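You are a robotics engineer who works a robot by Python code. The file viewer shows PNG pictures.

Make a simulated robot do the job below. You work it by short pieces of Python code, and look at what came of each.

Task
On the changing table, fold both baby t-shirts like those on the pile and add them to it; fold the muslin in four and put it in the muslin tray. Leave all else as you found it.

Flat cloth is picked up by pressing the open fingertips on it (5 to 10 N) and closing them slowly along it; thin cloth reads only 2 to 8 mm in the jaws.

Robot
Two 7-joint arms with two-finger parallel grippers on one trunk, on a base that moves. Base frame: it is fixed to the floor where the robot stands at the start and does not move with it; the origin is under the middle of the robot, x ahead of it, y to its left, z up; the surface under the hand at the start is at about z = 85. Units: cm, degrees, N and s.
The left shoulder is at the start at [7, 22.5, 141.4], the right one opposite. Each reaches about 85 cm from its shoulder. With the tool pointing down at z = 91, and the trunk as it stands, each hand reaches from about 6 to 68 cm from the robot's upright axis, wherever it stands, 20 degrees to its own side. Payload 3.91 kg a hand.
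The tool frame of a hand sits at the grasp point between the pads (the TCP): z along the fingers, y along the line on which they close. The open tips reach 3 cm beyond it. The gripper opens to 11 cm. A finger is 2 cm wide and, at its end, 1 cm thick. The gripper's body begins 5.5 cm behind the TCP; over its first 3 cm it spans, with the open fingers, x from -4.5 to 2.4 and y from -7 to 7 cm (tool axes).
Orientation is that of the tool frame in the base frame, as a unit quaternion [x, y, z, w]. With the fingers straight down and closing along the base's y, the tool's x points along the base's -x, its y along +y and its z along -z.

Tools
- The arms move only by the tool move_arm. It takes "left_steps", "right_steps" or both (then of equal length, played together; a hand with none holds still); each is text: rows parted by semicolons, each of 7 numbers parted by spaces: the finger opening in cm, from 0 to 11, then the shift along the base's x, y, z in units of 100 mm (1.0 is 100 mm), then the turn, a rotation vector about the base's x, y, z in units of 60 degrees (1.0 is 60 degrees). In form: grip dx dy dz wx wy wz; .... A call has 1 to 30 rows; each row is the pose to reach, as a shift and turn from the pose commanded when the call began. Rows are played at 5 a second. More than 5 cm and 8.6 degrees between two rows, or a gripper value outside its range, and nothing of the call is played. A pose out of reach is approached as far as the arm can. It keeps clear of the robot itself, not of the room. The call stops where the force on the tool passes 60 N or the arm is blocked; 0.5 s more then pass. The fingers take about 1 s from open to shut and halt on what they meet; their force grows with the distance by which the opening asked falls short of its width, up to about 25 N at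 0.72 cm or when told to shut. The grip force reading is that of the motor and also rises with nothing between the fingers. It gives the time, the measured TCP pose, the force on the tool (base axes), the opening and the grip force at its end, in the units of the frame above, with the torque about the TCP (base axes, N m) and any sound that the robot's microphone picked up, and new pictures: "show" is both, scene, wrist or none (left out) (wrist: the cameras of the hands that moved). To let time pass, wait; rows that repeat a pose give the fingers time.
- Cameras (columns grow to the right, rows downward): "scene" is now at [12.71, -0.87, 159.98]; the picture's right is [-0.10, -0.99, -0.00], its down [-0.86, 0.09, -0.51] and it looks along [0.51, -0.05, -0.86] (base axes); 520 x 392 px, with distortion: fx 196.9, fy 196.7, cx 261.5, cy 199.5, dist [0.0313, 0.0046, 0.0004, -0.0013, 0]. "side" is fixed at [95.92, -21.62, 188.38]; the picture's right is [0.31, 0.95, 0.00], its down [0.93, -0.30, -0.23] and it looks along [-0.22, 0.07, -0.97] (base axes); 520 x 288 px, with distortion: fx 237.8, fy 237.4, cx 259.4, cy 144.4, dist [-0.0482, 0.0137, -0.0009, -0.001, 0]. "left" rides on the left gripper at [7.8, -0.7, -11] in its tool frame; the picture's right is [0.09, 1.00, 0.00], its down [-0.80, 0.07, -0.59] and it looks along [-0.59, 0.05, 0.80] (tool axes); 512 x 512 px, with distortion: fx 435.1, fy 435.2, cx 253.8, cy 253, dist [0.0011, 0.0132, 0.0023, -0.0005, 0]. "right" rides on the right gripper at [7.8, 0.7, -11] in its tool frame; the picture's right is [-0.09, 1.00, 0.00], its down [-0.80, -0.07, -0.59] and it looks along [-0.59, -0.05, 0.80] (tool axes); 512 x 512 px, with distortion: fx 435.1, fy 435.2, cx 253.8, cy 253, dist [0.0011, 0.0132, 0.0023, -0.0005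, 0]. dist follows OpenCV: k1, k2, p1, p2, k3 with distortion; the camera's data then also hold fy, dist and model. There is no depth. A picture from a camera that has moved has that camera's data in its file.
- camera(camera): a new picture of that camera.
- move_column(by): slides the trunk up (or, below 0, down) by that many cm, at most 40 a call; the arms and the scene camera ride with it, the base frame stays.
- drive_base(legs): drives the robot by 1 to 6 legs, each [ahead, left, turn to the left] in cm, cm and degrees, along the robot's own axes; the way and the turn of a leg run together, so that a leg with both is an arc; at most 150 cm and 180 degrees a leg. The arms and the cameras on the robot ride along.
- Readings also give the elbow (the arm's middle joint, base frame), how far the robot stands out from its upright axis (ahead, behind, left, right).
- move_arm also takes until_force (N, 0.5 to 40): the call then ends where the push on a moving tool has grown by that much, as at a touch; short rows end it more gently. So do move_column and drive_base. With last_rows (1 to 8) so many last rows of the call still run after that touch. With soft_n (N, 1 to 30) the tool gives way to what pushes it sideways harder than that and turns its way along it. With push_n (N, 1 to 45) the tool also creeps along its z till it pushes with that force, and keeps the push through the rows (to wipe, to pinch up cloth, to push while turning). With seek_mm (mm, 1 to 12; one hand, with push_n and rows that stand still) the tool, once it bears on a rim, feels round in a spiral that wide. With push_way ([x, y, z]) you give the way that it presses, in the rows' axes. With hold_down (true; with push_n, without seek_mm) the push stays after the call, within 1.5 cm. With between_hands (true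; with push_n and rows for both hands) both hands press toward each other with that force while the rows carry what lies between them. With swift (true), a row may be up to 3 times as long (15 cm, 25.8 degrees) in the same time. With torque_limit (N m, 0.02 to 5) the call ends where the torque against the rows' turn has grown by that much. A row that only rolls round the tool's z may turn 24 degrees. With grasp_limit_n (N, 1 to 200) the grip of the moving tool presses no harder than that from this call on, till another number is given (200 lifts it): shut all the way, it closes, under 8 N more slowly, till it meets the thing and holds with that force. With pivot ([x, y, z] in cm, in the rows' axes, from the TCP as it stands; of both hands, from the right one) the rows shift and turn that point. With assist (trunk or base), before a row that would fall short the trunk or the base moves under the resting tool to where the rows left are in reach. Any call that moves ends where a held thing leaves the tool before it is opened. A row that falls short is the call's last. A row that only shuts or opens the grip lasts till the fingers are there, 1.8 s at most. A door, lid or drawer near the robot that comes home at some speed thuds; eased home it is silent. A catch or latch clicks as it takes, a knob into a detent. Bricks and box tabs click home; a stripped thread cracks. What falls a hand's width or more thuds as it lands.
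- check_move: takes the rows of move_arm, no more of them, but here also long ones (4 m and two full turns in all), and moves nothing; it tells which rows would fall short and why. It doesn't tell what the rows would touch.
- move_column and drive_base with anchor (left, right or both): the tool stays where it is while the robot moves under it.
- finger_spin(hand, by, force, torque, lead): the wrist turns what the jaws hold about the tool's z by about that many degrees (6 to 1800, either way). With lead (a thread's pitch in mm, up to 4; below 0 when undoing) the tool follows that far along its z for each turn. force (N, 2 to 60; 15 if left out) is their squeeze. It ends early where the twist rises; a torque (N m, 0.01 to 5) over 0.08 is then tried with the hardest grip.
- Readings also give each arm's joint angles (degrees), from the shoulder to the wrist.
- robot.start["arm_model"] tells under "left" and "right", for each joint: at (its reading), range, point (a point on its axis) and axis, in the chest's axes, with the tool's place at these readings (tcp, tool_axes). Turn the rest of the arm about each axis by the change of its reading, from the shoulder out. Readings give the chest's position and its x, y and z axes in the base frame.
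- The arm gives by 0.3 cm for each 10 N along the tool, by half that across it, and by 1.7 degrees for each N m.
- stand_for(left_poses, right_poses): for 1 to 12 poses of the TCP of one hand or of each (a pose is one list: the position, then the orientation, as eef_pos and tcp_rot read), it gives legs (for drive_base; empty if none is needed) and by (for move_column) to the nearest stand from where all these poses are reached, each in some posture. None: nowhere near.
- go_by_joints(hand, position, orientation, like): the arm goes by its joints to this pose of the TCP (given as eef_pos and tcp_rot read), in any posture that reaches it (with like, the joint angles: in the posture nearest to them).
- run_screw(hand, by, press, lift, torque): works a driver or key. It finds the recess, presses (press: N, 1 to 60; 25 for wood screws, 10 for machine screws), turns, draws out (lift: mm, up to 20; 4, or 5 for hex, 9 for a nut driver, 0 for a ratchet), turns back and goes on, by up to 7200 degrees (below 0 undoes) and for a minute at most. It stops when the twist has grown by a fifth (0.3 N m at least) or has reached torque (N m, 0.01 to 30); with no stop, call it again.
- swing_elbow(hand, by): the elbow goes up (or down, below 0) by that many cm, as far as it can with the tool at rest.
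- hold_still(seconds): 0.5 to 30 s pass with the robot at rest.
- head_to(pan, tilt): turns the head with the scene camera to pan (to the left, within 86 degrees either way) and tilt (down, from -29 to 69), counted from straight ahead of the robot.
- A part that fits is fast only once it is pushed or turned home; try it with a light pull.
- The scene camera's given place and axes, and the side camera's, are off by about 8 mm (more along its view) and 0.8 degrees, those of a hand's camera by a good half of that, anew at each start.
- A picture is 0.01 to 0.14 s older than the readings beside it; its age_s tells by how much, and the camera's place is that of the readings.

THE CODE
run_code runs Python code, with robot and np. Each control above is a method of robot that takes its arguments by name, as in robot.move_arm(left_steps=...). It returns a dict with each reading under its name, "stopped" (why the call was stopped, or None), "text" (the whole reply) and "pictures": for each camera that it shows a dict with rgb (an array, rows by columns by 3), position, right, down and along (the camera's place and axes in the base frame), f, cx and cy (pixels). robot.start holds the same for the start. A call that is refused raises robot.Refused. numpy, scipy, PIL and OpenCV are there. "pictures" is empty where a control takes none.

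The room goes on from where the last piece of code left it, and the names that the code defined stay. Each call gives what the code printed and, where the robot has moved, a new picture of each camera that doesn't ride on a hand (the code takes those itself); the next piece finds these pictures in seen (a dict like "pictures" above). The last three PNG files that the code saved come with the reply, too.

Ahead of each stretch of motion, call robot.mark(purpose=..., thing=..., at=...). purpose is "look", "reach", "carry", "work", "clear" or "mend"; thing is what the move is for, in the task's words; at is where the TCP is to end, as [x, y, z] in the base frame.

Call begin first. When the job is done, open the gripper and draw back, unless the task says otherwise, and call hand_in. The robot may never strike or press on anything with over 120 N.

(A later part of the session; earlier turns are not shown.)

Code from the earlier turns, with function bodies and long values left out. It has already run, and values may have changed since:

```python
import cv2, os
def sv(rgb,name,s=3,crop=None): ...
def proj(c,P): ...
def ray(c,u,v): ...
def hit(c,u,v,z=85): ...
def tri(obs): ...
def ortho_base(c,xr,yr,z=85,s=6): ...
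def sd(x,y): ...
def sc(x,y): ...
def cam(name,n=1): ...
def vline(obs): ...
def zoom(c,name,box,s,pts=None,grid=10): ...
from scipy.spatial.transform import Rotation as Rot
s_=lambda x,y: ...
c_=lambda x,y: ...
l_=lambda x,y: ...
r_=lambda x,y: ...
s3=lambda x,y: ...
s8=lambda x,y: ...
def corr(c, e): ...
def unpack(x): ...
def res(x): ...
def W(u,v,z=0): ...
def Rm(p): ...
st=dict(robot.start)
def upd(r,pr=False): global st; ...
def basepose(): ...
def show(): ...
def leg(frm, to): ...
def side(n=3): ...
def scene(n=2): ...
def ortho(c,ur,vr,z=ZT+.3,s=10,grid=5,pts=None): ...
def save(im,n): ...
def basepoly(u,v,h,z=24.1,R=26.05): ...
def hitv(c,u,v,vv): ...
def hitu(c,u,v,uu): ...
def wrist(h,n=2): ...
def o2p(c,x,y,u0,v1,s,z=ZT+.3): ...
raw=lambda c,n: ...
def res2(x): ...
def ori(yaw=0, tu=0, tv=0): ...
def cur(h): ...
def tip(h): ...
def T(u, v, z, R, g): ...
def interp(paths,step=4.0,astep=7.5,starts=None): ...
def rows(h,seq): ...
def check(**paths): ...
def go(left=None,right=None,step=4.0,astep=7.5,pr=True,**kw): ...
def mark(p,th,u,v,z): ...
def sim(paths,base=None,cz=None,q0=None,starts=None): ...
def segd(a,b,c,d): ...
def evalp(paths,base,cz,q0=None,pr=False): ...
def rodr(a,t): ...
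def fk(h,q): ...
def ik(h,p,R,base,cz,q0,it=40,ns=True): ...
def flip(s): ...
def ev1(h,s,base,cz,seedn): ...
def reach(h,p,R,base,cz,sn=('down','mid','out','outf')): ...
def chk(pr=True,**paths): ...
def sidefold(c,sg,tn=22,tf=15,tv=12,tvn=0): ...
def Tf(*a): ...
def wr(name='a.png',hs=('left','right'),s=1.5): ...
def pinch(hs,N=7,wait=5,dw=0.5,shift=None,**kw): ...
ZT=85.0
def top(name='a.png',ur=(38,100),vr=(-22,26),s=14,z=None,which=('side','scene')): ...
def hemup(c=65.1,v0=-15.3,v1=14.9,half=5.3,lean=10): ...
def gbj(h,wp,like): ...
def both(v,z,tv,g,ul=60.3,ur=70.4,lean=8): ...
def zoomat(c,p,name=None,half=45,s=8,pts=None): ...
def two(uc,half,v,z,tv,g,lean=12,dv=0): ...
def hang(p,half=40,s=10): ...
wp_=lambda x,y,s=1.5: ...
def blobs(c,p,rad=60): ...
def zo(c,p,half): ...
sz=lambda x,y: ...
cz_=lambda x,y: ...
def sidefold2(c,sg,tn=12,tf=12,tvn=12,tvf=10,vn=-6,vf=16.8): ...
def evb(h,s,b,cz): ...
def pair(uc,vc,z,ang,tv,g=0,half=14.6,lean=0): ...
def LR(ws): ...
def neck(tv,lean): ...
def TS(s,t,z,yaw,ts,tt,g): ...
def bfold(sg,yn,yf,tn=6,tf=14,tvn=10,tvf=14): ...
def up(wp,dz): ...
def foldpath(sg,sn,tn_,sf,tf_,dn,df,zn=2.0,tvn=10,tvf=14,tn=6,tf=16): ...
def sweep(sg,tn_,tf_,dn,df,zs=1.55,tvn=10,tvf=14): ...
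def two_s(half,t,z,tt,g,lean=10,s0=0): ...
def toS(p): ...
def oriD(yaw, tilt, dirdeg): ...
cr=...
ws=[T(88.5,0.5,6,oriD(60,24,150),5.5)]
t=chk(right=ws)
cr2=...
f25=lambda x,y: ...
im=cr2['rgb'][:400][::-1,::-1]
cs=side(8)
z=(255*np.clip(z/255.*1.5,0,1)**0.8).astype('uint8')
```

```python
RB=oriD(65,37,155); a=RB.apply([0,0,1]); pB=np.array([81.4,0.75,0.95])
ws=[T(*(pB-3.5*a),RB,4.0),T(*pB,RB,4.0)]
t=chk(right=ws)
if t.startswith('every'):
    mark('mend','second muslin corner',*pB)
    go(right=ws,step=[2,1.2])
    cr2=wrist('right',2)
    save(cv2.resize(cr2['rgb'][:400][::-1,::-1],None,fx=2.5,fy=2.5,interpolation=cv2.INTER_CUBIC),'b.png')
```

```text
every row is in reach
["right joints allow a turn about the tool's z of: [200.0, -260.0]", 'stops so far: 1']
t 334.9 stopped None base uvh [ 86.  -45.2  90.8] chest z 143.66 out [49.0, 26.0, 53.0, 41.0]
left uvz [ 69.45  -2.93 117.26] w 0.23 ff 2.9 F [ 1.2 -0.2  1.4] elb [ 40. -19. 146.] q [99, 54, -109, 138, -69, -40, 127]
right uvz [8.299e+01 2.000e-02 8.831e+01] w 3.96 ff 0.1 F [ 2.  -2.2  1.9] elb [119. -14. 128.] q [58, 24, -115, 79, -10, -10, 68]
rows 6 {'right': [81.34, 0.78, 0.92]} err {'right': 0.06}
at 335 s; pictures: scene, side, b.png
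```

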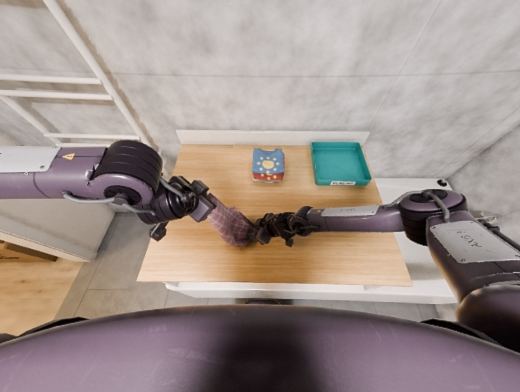

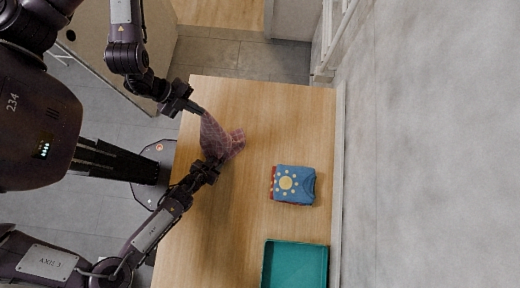

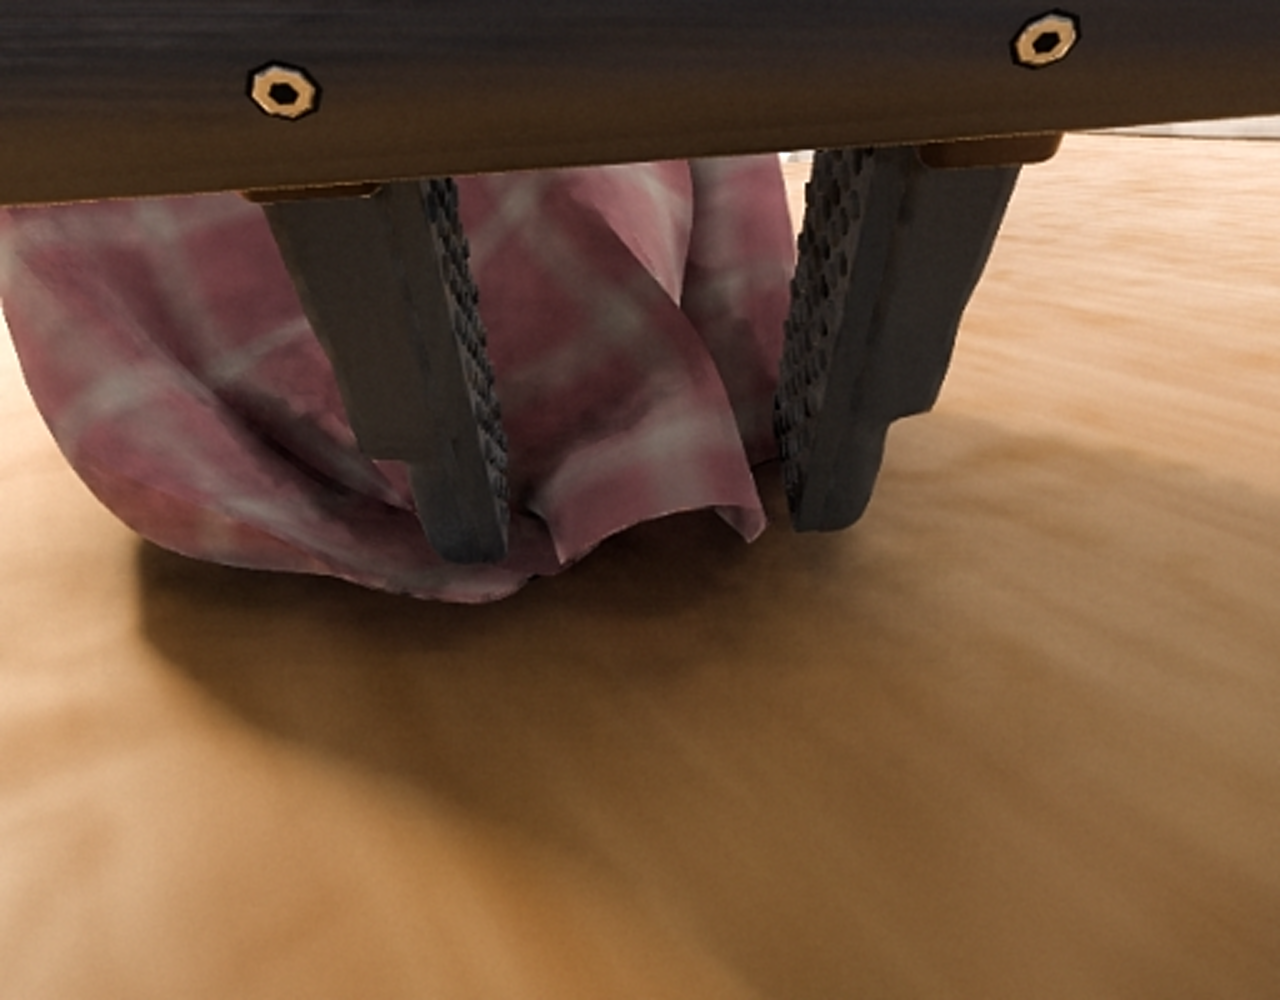

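```python
d=np.array([np.cos(np.radians(245)),np.sin(np.radians(245)),0])
ws=[T(*(pB+d*0.7*(i+1)/8),RB,g) for i,g in enumerate(np.linspace(4.0,0,9)[1:])]
ws+=[ws[-1]]*4
go(right=ws)
c1=wrist('right',1)
mark('mend','muslin',88,1,10)
go(right=[T(83,0.3,4,RB,0),T(88,1,10,oriD(72,30,155),0)],step=2)
c2=wrist('right',1); cs=side(3)
save(np.hstack([cv2.resize(c['rgb'][:400][::-1,::-1],None,fx=1.6,fy=1.6,interpolation=cv2.INTER_CUBIC) for c in (c1,c2)]),'b.png')
save(np.hstack([zoomat(cs,(78,0,97),half=45,s=8),zoomat(scene(3),(78,0,97),half=45,s=8)]),'a.png')
```

```text
["right joints allow a turn about the tool's z of: [200.0, -260.0]", 'stops so far: 1']
t 338.8 stopped None base uvh [ 86.  -45.2  90.8] chest z 143.66 out [49.0, 26.0, 53.0, 41.0]
left uvz [ 69.47  -2.93 117.26] w 0.23 ff 3.1 F [ 1.2 -0.2  1.4] elb [ 40. -19. 146.] q [99, 54, -109, 138, -69, -40, 127]
right uvz [82.77 -0.6  88.38] w 0.28 ff 24.9 F [1.8 0.5 3.2] elb [119. -14. 128.] q [58, 24, -115, 80, -10, -12, 68]
rows 12 {'right': [81.13, 0.16, 0.98]} err {'right': 0.06}
["right joints allow a turn about the tool's z of: [180.0, -260.0]", 'stops so far: 1']
t 340.6 stopped None base uvh [ 86.  -45.2  90.8] chest z 143.69 out [50.0, 26.0, 53.0, 47.0]
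left uvz [ 69.5   -2.92 117.26] w 0.23 ff 3.6 F [-0.   1.3  1.3] elb [ 40. -19. 146.] q [99, 54, -109, 138, -69, -40, 127]
right uvz [89.41  0.33 97.62] w 0.25 ff 25.1 F [ 1.6 -1.7  0.8] elb [125. -14. 136.] q [73, 37, -115, 99, -26, -13, 69]
rows 6 {'right': [88.05, 0.96, 10.02]} err {'right': 0.07}
at 341 s; pictures: scene, side, b.png, a.png
```

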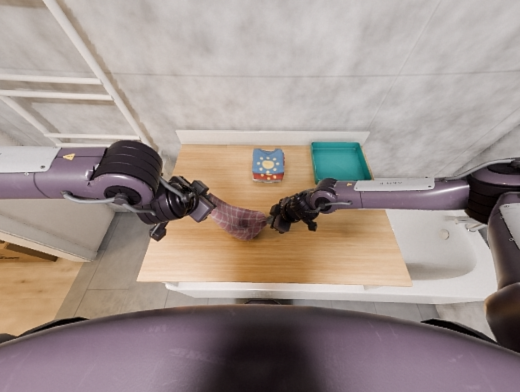

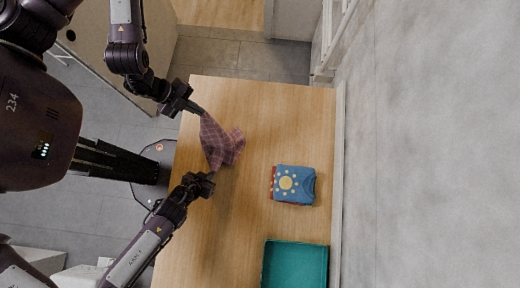

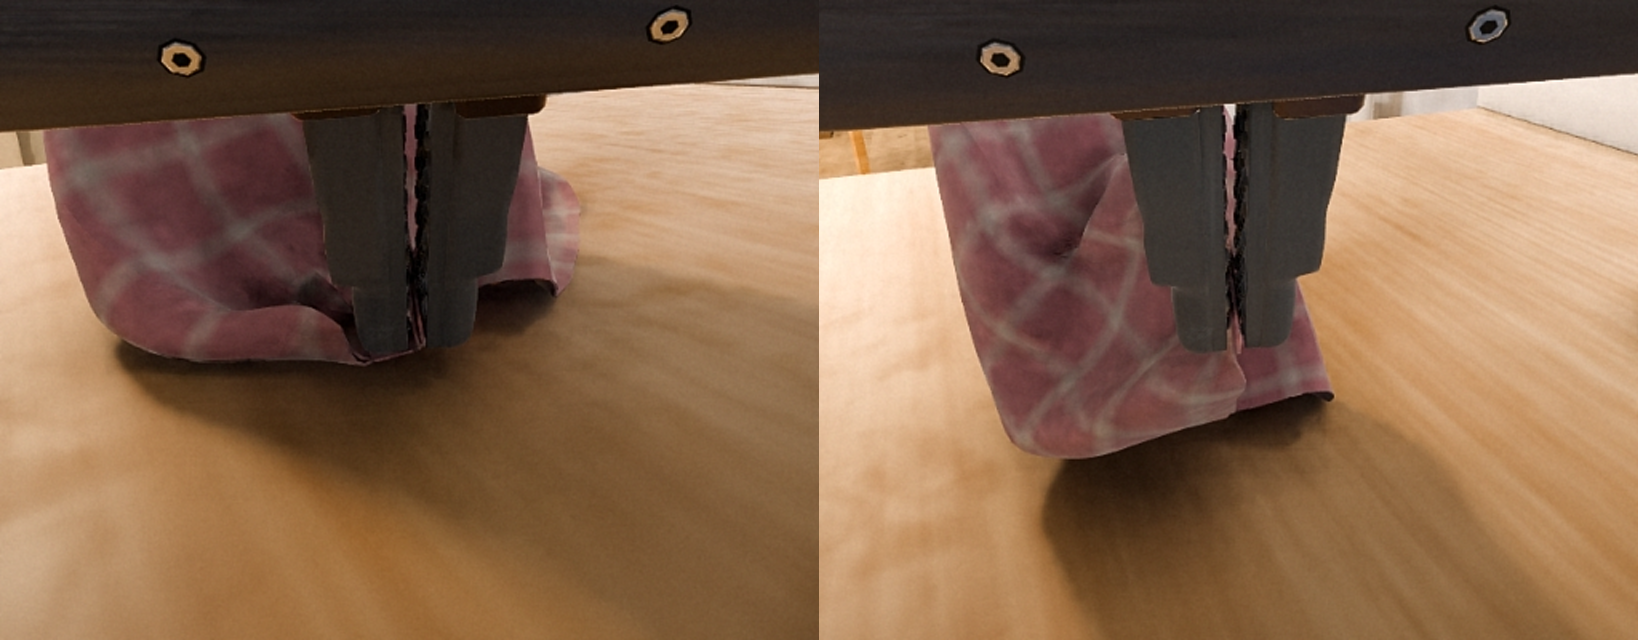

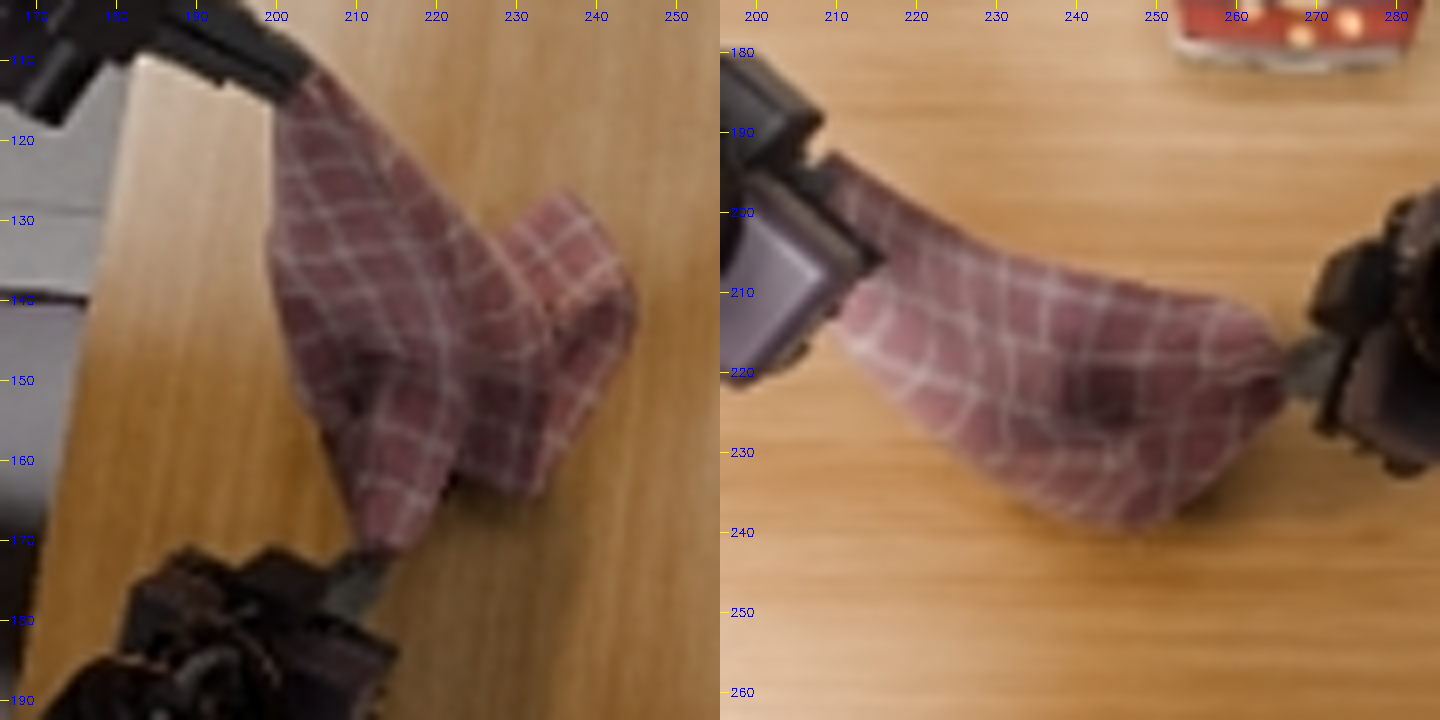

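```python
wl=[T(70,0,32,oriD(-35,36,88),0),T(71,2,36,oriD(-25,36,88),0),T(72,4,41,oriD(-15,38,88),0)]
wrr=[T(94,2.5,20,oriD(80,28,140),0),T(98,4,31,oriD(86,28,120),0),T(100,6,41,oriD(90,32,105),0)]
print([round(float(np.linalg.norm((a[0]+a[1].apply([0,0,3]))-(b[0]+b[1].apply([0,0,3])))),1) for a,b in zip(wl,wrr)])
t=chk(left=wl,right=wrr)
if t.startswith('every'):
    mark('work','muslin (spread it)',100,6,41)
    go(left=wl,right=wrr,step=2.2,grasp_limit_n=200)
    C3,S3,cl,cr=hang((86,6,108),half=70,s=5)
```

```text
[26.9, 27.5, 28.1]
every row is in reach
["left joints allow a turn about the tool's z of: [340.0, -10.0]", "right joints allow a turn about the tool's z of: [100.0, -250.0]", 'stops so far: 1']
t 345.4 stopped None base uvh [ 86.  -45.2  90.8] chest z 143.67 out [52.0, 26.0, 49.0, 52.0]
left uvz [ 71.99   2.12 128.41] w 0.23 ff 2.9 F [1.2 0.2 0.5] elb [ 44. -19. 156.] q [122, 44, -109, 132, -74, -18, 161]
right uvz [100.35   4.47 128.5 ] w 0.25 ff 24.6 F [ 1.1 -2.6  1.5] elb [131. -19. 152.] q [117, 52, -104, 126, -70, -10, 74]
rows 17 {'left': [72.04, 3.96, 41.04], 'right': [99.95, 6.0, 40.95]} err {'left': 0.08, 'right': 0.07}
at 347 s; pictures: scene, side, a.png, b.png
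```

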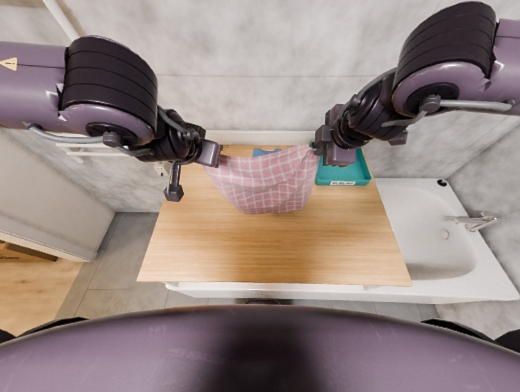

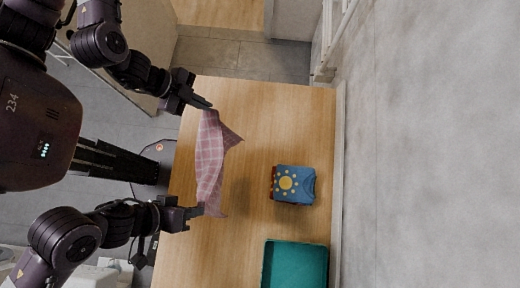

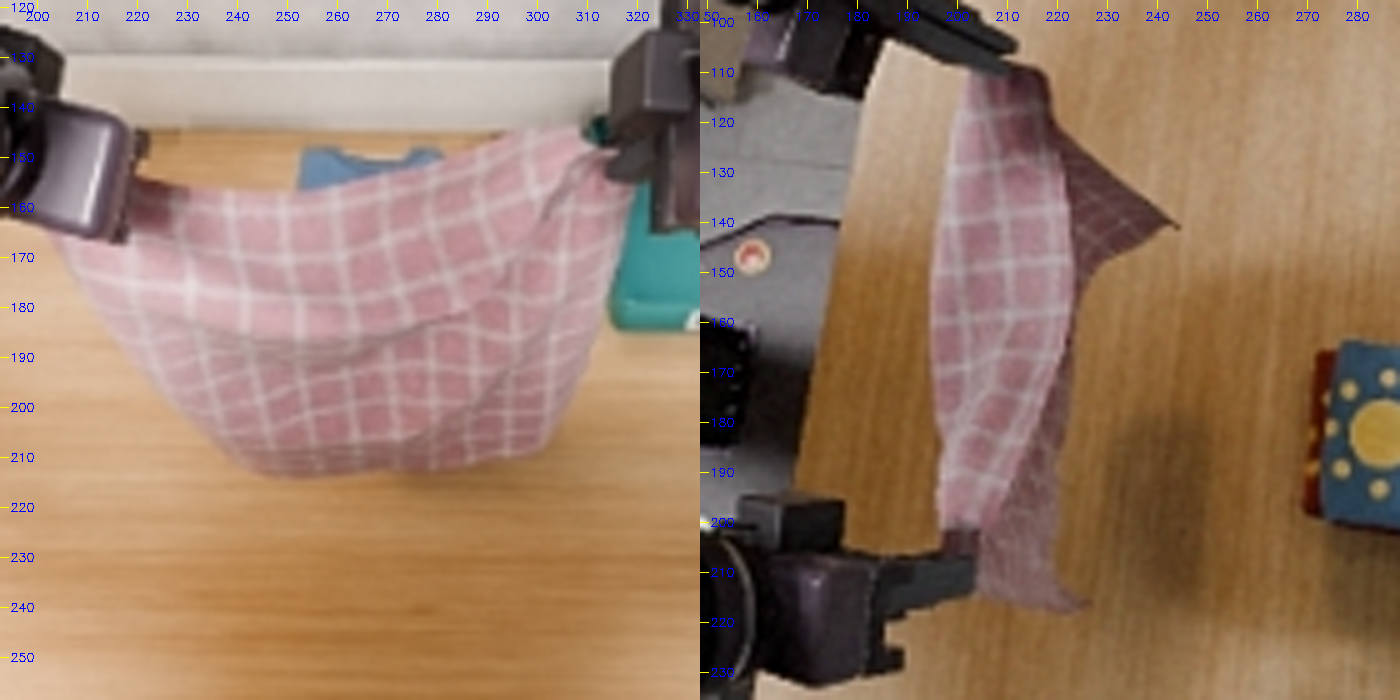

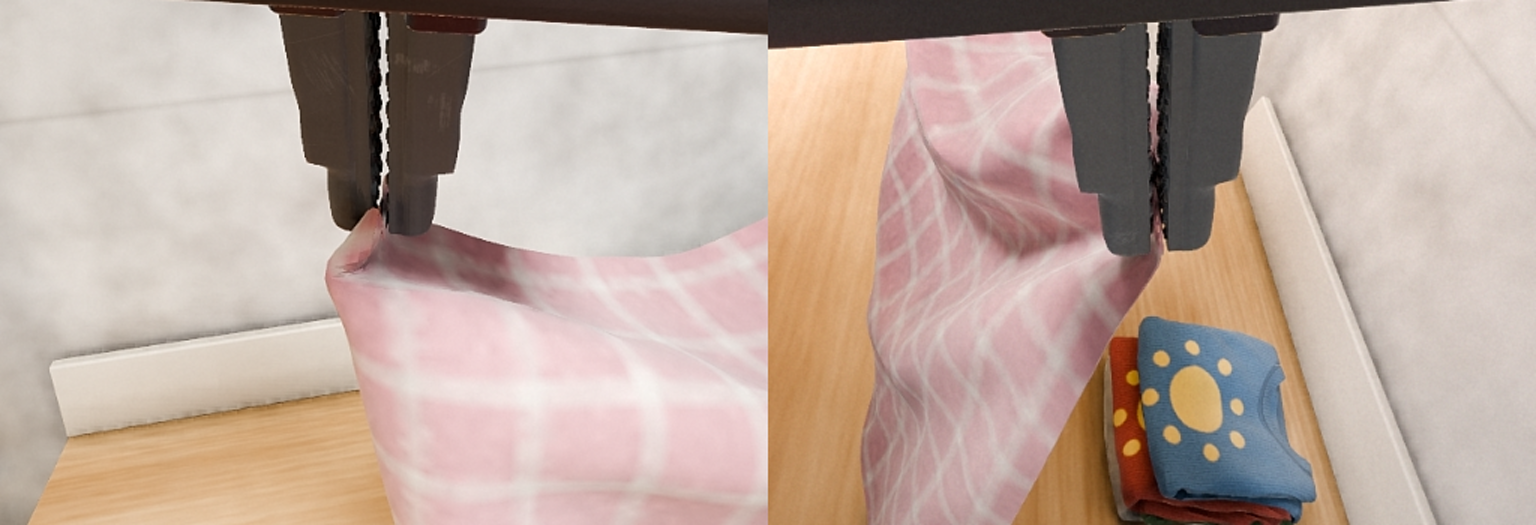

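```python
cs=side(3); cc=scene(3); cl=wrist('left',1); cr=wrist('right',1)
save(zoom(cc,None,(195,130,330,225),11),'a.png')
save(zoom(cs,None,(180,100,260,230),8),'c.png')
save(np.hstack([cv2.resize(c['rgb'][::-1,::-1],None,fx=1.5,fy=1.5,interpolation=cv2.INTER_CUBIC) for c in (cl,cr)]),'b.png')
print(Rm(cs['position']),Rm(cc['position']))
print([proj(c,W(*tip(h))).round(1) for c in (cs,cc) for h in('left','right')])
```

```text
[ 95.64221492  20.3698487  188.63162446] [ 86.06460931 -31.64072085 162.34042   ]
[array([209. , 107.4]), array([200.5, 210.2]), array([208.1, 154.5]), array([318.1, 149.8])]
at 347 s; pictures: a.png, c.png, b.png
```

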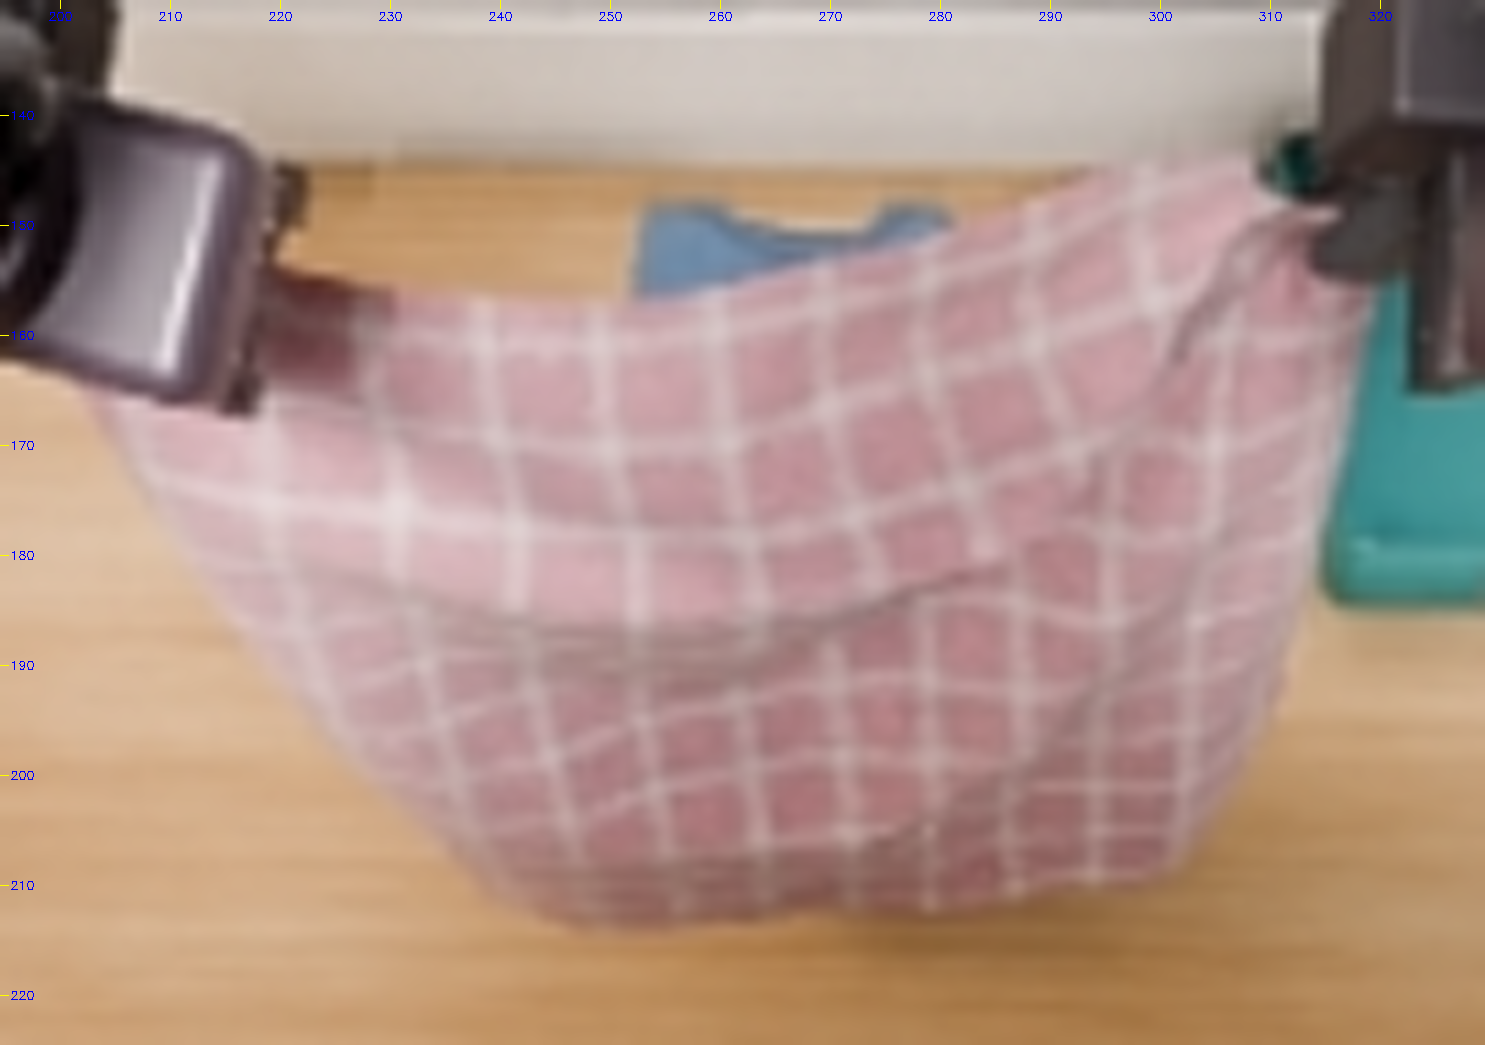

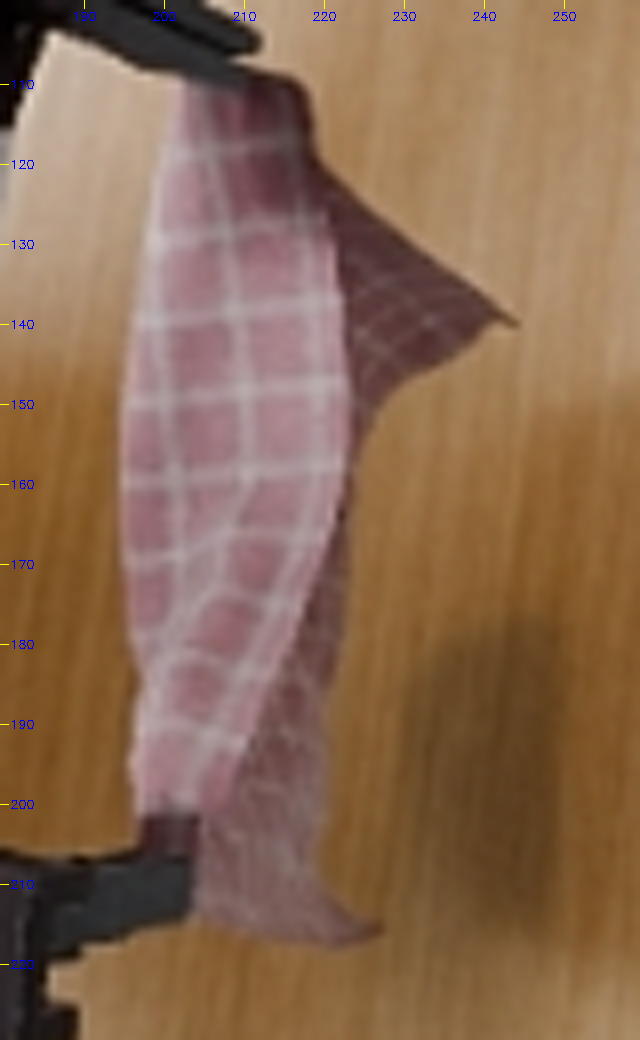

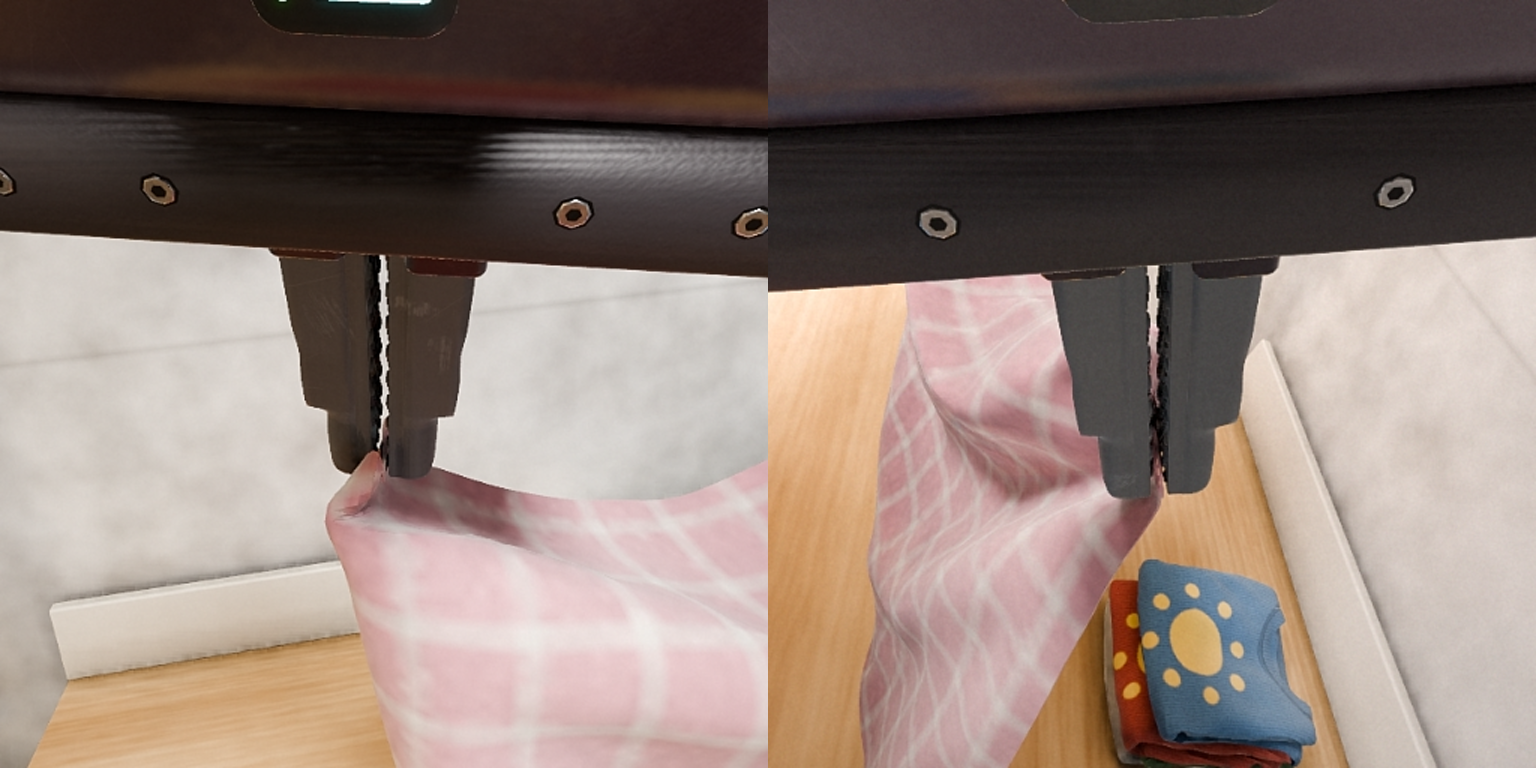

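```python
def MF(O,al):
    a=np.radians(al); es=np.array([np.cos(a),np.sin(a)]); et=np.array([-np.sin(a),np.cos(a)]); Rz=Rot.from_rotvec([0,0,a])
    def f(s,t,z,yaw,ts=0,tt=0,g=0):
        p=np.array(O)+s*es+t*et; return T(p[0],p[1],z,Rz*ori(yaw,ts,tt),g)
    return f
def plan1(f,yl=-60):
    L=[f(-15,7,35,yl,20,30),f(-15,0,27,yl,18,24),f(-15,-12,14,yl,15,5),f(-15,-3,12,yl,15,12),f(-15,7.5,1.5,yl,15,15)]
    Rr=[f(15,7,35,80,0,38),f(15,0,27,80,0,32),f(15,-12,14,80,0,10),f(15,-3,12,80,0,18),f(15,7.5,1.5,80,0,22)]
    return L,Rr
def plan2(f):
    L=[f(-15,7,.3,-180,0,-8),f(-9,7,10,-180,8,-8),f(0,7,14,-180,15,-8),f(9,7,10,-180,22,-8),f(15.5,7,2,-180,26,-8)]
    Rr=[f(-15,-7,.3,0,0,22),f(-9,-7,10,0,3,22),f(0,-7,14,0,6,20),f(9,-7,10,0,10,18),f(15.5,-7,2,0,14,16)]
    return L,Rr
for O,al,base in (((106,3),20,(94.5,-44.8,74)),((104,3),20,(94.5,-44.8,76)),((106,3),25,(94.5,-44.8,76)),((102,3),25,(94.5,-44.8,78))):
  f=MF(O,al)
  for cz in (126,132,137):
    L,Rr=plan1(f); L2,R2=plan2(f)
    sn=['o90','outf','out']
    print(O,al,base,cz,'f1',ev1('left',L,base,cz,sn),ev1('right',Rr,base,cz,sn),'f2',ev1('left',L2,base,cz,sn),ev1('right',R2,base,cz,sn))
```

```text
(106, 3) 20 (94.5, -44.8, 74) 126 f1 (-1, 'o90') (22, 'out') f2 (18, 'out') (10, 'out')
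(106, 3) 20 (94.5, -44.8, 74) 132 f1 (-1, 'o90') (24, 'out') f2 (14, 'out') (17, 'out')
(106, 3) 20 (94.5, -44.8, 74) 137 f1 (-1, 'o90') (26, 'o90') f2 (6, 'out') (20, 'out')
(104, 3) 20 (94.5, -44.8, 76) 126 f1 (-1, 'o90') (22, 'out') f2 (19, 'out') (7, 'outf')
(104, 3) 20 (94.5, -44.8, 76) 132 f1 (-1, 'o90') (24, 'out') f2 (14, 'out') (14, 'out')
(104, 3) 20 (94.5, -44.8, 76) 137 f1 (-1, 'o90') (25, 'o90') f2 (7, 'out') (19, 'out')
(106, 3) 25 (94.5, -44.8, 76) 126 f1 (-1, 'o90') (21, 'out') f2 (16, 'out') (16, 'out')
(106, 3) 25 (94.5, -44.8, 76) 132 f1 (-1, 'o90') (24, 'out') f2 (12, 'out') (22, 'out')
(106, 3) 25 (94.5, -44.8, 76) 137 f1 (-1, 'o90') (26, 'o90') f2 (3, 'out') (24, 'out')
(102, 3) 25 (94.5, -44.8, 78) 126 f1 (-1, 'o90') (22, 'out') f2 (21, 'out') (9, 'out')
(102, 3) 25 (94.5, -44.8, 78) 132 f1 (-1, 'o90') (24, 'out') f2 (17, 'out') (17, 'out')
(102, 3) 25 (94.5, -44.8, 78) 137 f1 (-1, 'o90') (26, 'o90') f2 (11, 'out') (20, 'out')
at 347 s; pictures: none, as the robot has not moved
```

```python
base=(94.5,-44.8,76)
for O,al in (((105,4),22),((106,7),22)):
  f=MF(O,al)
  for cz in (132,137,143):
    for yl in (-45,-75):
      for ts,t0 in ((15,30),(25,30),(25,15)):
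        L=[f(-15,7,35,yl,ts,t0),f(-15,0,27,yl,ts,t0*.7),f(-15,-11,14,yl,ts,0),f(-15,-3,12,yl,ts,5),f(-15,7.5,1.5,yl,15,10)]
        print(O,cz,yl,ts,t0,[ev1('left',[w],base,cz,['o90','outf','out'])[0] for w in L],ev1('left',L,base,cz,['o90','outf','out']))
```

```text
(105, 4) 132 -45 15 30 [6, -1, 2, 16, 35] (-1, 'o90')
(105, 4) 132 -45 25 30 [9, -1, 14, 29, 35] (-1, 'o90')
(105, 4) 132 -45 25 15 [18, 11, 14, 29, 35] (10, 'out')
(105, 4) 132 -75 15 30 [14, 21, 23, 23, 36] (14, 'out')
(105, 4) 132 -75 25 30 [17, -1, 19, 34, 36] (-1, 'o90')
(105, 4) 132 -75 25 15 [19, 21, 19, 34, 36] (19, 'out')
(105, 4) 137 -45 15 30 [3, -1, 8, 23, 40] (-1, 'o90')
(105, 4) 137 -45 25 30 [10, 2, 27, 39, 40] (-1, 'o90')
(105, 4) 137 -45 25 15 [19, 16, 27, 39, 40] (15, 'out')
(105, 4) 137 -75 15 30 [17, 20, 24, 29, 39] (17, 'out')
(105, 4) 137 -75 25 30 [19, 2, 34, 38, 39] (-1, 'o90')
(105, 4) 137 -75 25 15 [20, 22, 34, 38, 39] (20, 'out')
(105, 4) 143 -45 15 30 [3, 2, 22, 32, 46] (2, 'out')
(105, 4) 143 -45 25 30 [14, 16, 43, 48, 46] (14, 'out')
(105, 4) 143 -45 25 15 [21, 24, 43, 48, 46] (21, 'out')
(105, 4) 143 -75 15 30 [17, 20, 29, 34, 48] (17, 'out')
(105, 4) 143 -75 25 30 [21, 23, 45, 46, 48] (21, 'out')
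(105, 4) 143 -75 25 15 [22, 27, 45, 46, 48] (22, 'out')
(106, 7) 132 -45 15 30 [10, 2, 4, 19, 34] (2, 'out')
(106, 7) 132 -45 25 30 [14, 6, 17, 29, 34] (5, 'out')
(106, 7) 132 -45 25 15 [21, 15, 17, 29, 34] (14, 'outf')
(106, 7) 132 -75 15 30 [16, 21, 23, 24, 36] (16, 'out')
(106, 7) 132 -75 25 30 [19, 22, 29, 34, 36] (19, 'out')
(106, 7) 132 -75 25 15 [21, 22, 29, 34, 36] (21, 'out')
(106, 7) 137 -45 15 30 [8, 2, 12, 24, 41] (2, 'out')
(106, 7) 137 -45 25 30 [14, 11, 28, 38, 41] (9, 'out')
(106, 7) 137 -45 25 15 [21, 19, 28, 38, 41] (18, 'o90')
(106, 7) 137 -75 15 30 [18, 21, 24, 30, 37] (18, 'out')
(106, 7) 137 -75 25 30 [21, 22, 34, 39, 37] (21, 'out')
(106, 7) 137 -75 25 15 [22, 23, 34, 39, 37] (22, 'out')
(106, 7) 143 -45 15 30 [9, 5, 23, 32, 44] (4, 'out')
(106, 7) 143 -45 25 30 [19, 20, 41, 45, 44] (18, 'out')
(106, 7) 143 -45 25 15 [23, 26, 41, 45, 44] (23, 'out')
(106, 7) 143 -75 15 30 [18, 21, 29, 34, 46] (18, 'out')
(106, 7) 143 -75 25 30 [22, 25, 42, 46, 46] (22, 'out')
(106, 7) 143 -75 25 15 [23, 28, 42, 46, 46] (23, 'out')
at 347 s; pictures: none, as the robot has not moved
```

```python
f=MF((105,5),22)
mark('carry','muslin',116,17,39)
lg=leg(basepose(),(94.0,-45.0,76)); print(lg)
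upd(robot.drive_base(legs=[lg]),1)
wl=[f(-15.1,6,39,-50,25,15)]; wrr=[f(15.1,6,39,82,-5,34)]
sim({'left':wl,'right':wrr})
if not st['stopped']:
    t=chk(left=wl,right=wrr)
    if t.startswith('every'):
        go(left=wl,right=wrr,step=1.8,astep=5)
        C3,S3,cl,cr=hang((103,10,108),half=70,s=5)
```

```text
[1.14, -7.96, -14.83]
t 349.0 stopped None base uvh [ 93.9 -44.5  75.9] chest z 143.67 out [52.0, 26.0, 49.0, 52.0]
left uvz [ 92.64   4.2  128.42] w 0.23 ff 3.4 F [1.5 0.3 3.3] elb [ 60.  -9. 156.] q [122, 44, -109, 132, -74, -18, 161]
right uvz [120.74  -0.63 128.43] w 0.25 ff 24.6 F [-0.4 -1.4  0.6] elb [144. -31. 152.] q [117, 52, -104, 126, -70, -10, 74]
l [ 88.   4. 127.] err 0.0 [ 131   59 -122  132  -60   -4  147] elb [ 53. -13. 154.] wr [ 82.  -4. 143.]
r [118.  15. 126.] err 0.0 [ 111   35 -113   88  -45   10   32] elb [138. -23. 152.] wr [123.   6. 142.]
every row is in reach
["left joints allow a turn about the tool's z of: [320.0, -30.0]", "right joints allow a turn about the tool's z of: [160.0, -220.0]", 'stops so far: 1']
t 352.3 stopped None base uvh [ 93.8 -44.5  75.9] chest z 143.65 out [66.0, 26.0, 55.0, 46.0]
left uvz [ 87.6    3.98 126.59] w 0.23 ff 3.0 F [-0.3  0.7  1.2] elb [ 52. -13. 151.] q [120, 63, -108, 132, -67, -6, 145]
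right uvz [117.33  14.89 126.51] w 0.25 ff 25.2 F [ 1.  -1.9  0.4] elb [139. -23. 150.] q [107, 36, -106, 89, -50, 7, 30]
rows 9 {'left': [88.47, 5.15, 38.97], 'right': [116.49, 16.36, 39.04]} err {'left': 0.36, 'right': 0.31}
at 354 s; pictures: scene, side, a.png, b.png
```

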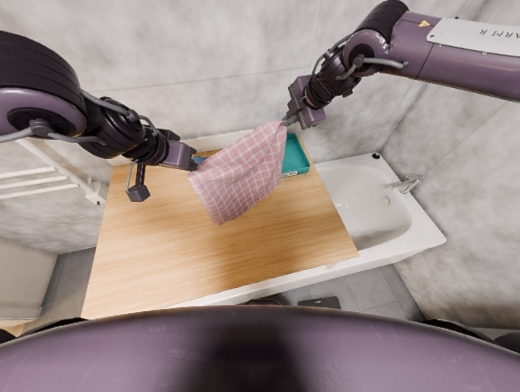

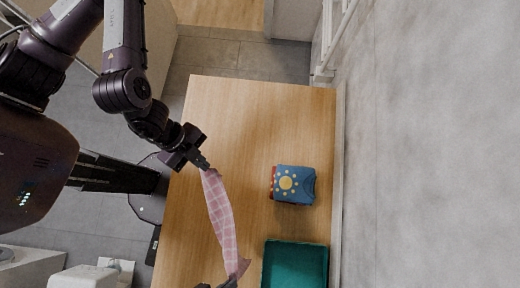

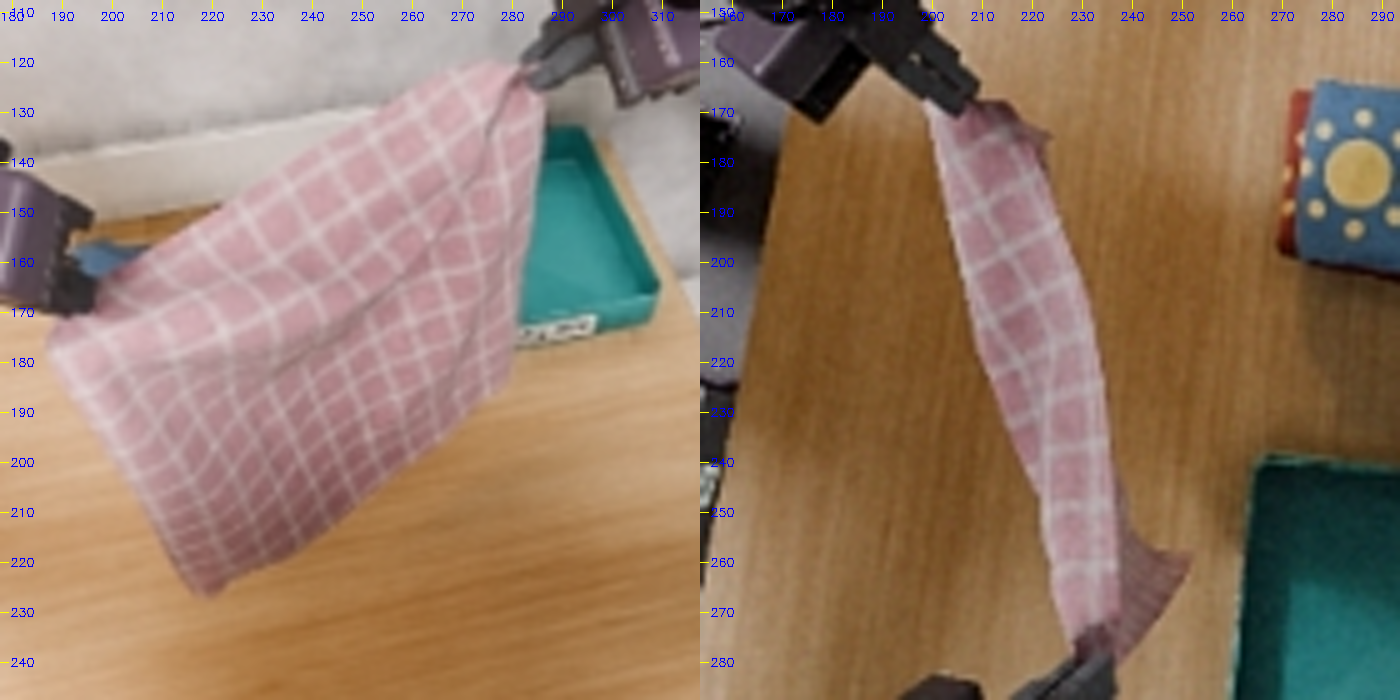

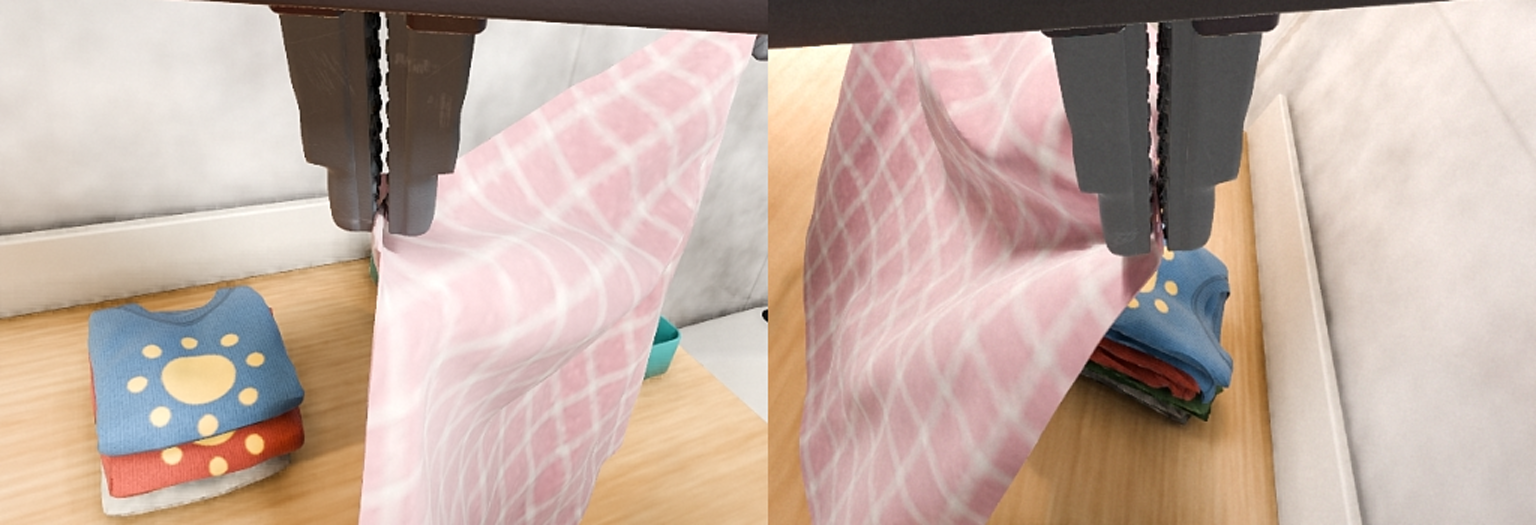

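```python
for a_,b_ in (((219,227),(223,174)),((279,185),(252,258))):
    p,e=tri([(C3,*a_),(S3,*b_)]); print((Rm(p)-[0,0,ZT]).round(1),np.round(e,1))
hw=15.1
wl=[f(-hw,7,36,-55,25,15),f(-hw,5,33,-58,25,14),f(-hw,0,28,-63,25,11),f(-hw,-7,21,-70,25,6),f(-hw,-14,13.5,-75,25,0)]
wrr=[f(hw,7,36,82,-5,33),f(hw,5,33,82,-5,31),f(hw,0,28,82,-6,26),f(hw,-7,21,82,-8,17),f(hw,-14,13.5,82,-10,8)]
sim({'left':wl,'right':wrr})
t=chk(left=wl,right=wrr)
```

```text
[87.4  4.4  2.5] [0.7 0.7]
[118.9  20.4   0.4] [0.3 0.3]
l [ 87.   5. 124.] err 0.0 [ 119   62 -116  130  -61   -9  137] elb [ 52. -12. 151.] wr [ 82.  -3. 140.]
l [ 88.   3. 121.] err 0.0 [ 114   61 -115  132  -58  -14  135] elb [ 53. -11. 149.] wr [ 83.  -4. 137.]
l [ 90.  -2. 116.] err 0.0 [ 102   59 -114  135  -55  -23  132] elb [ 54. -10. 147.] wr [ 84.  -8. 133.]
l [ 93.  -8. 109.] err 0.0 [  85   54 -113  134  -47  -34  122] elb [ 56.  -8. 141.] wr [ 86. -13. 126.]
l [ 95. -14. 101.] err 0.0 [  69   48 -116  128  -32  -41  106] elb [ 58.  -8. 135.] wr [ 88. -17. 118.]
r [117.  16. 124.] err 0.0 [ 103   33 -107   84  -48    8   28] elb [138. -22. 149.] wr [123.   7. 139.]
r [118.  14. 121.] err 0.0 [ 102   35 -109   87  -47    6   27] elb [139. -23. 148.] wr [123.   5. 137.]
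r [120.  10. 116.] err 0.0 [  99   40 -112   92  -47    5   26] elb [140. -24. 147.] wr [125.   3. 133.]
r [122.   4. 109.] err 0.0 [  95   43 -116   94  -48    6   24] elb [142. -25. 145.] wr [127.  -1. 127.]
r [125.  -3. 101.] err 0.0 [  89   44 -122   92  -48    7   20] elb [142. -26. 142.] wr [129.  -4. 120.]
every row is in reach
at 355 s; pictures: scene, side
```

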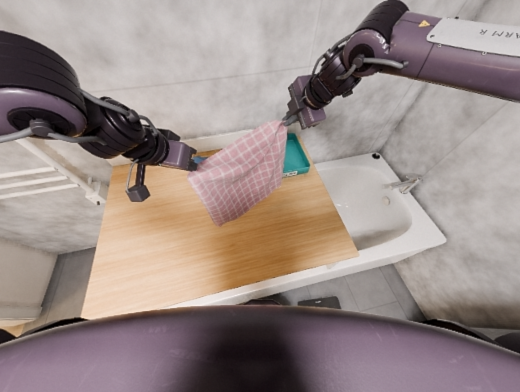

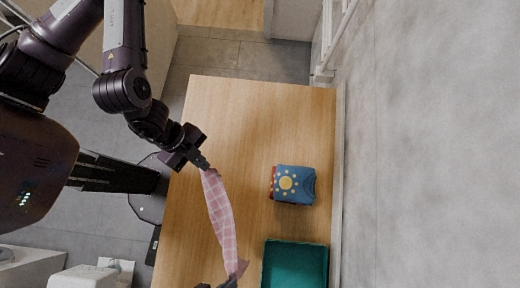

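```python
wl=[f(-hw,3.5,37,-55,25,15),f(-hw,-2,32,-60,25,12),f(-hw,-9,25,-68,25,6),f(-hw,-15.5,18,-75,27,0)]
wrr=[f(hw,3.5,37,82,-5,32),f(hw,-2,32,82,-6,27),f(hw,-9,25,82,-8,18),f(hw,-15.5,18,82,-10,8)]
t=chk(left=wl,right=wrr)
if t.startswith('every'):
    mark('work','muslin (lay and fold in half)',124.8,-3.7,18)
    go(left=wl,right=wrr,step=2.2)
    cs=side(3); cc=scene(3)
    save(np.hstack([ortho(cs,(80,132),(-20,28),z=ZT+.3,s=14),ortho(cc,(80,132),(-20,28),z=ZT+.3,s=14)]),'a.png')
    cl,cr=wr('b.png')
```

```text
every row is in reach
["left joints allow a turn about the tool's z of: [300.0, -60.0]", "right joints allow a turn about the tool's z of: [160.0, -200.0]", 'stops so far: 1']
t 359.1 stopped None base uvh [ 93.8 -44.5  75.9] chest z 143.57 out [53.0, 26.0, 50.0, 52.0]
left uvz [ 95.52 -15.71 105.69] w 0.23 ff 3.4 F [ 0.1 -1.1 -1. ] elb [ 60.  -6. 140.] q [83, 46, -125, 137, -32, -42, 117]
right uvz [125.48  -3.91 105.97] w 0.25 ff 24.8 F [ 0.8 -1.3  2.1] elb [144. -28. 145.] q [95, 50, -120, 100, -54, 7, 22]
rows 16 {'left': [96.79, -15.21, 18.02], 'right': [124.83, -3.73, 18.05]} err {'left': 0.17, 'right': 0.06}
at 359 s; pictures: scene, side, a.png, b.png
```

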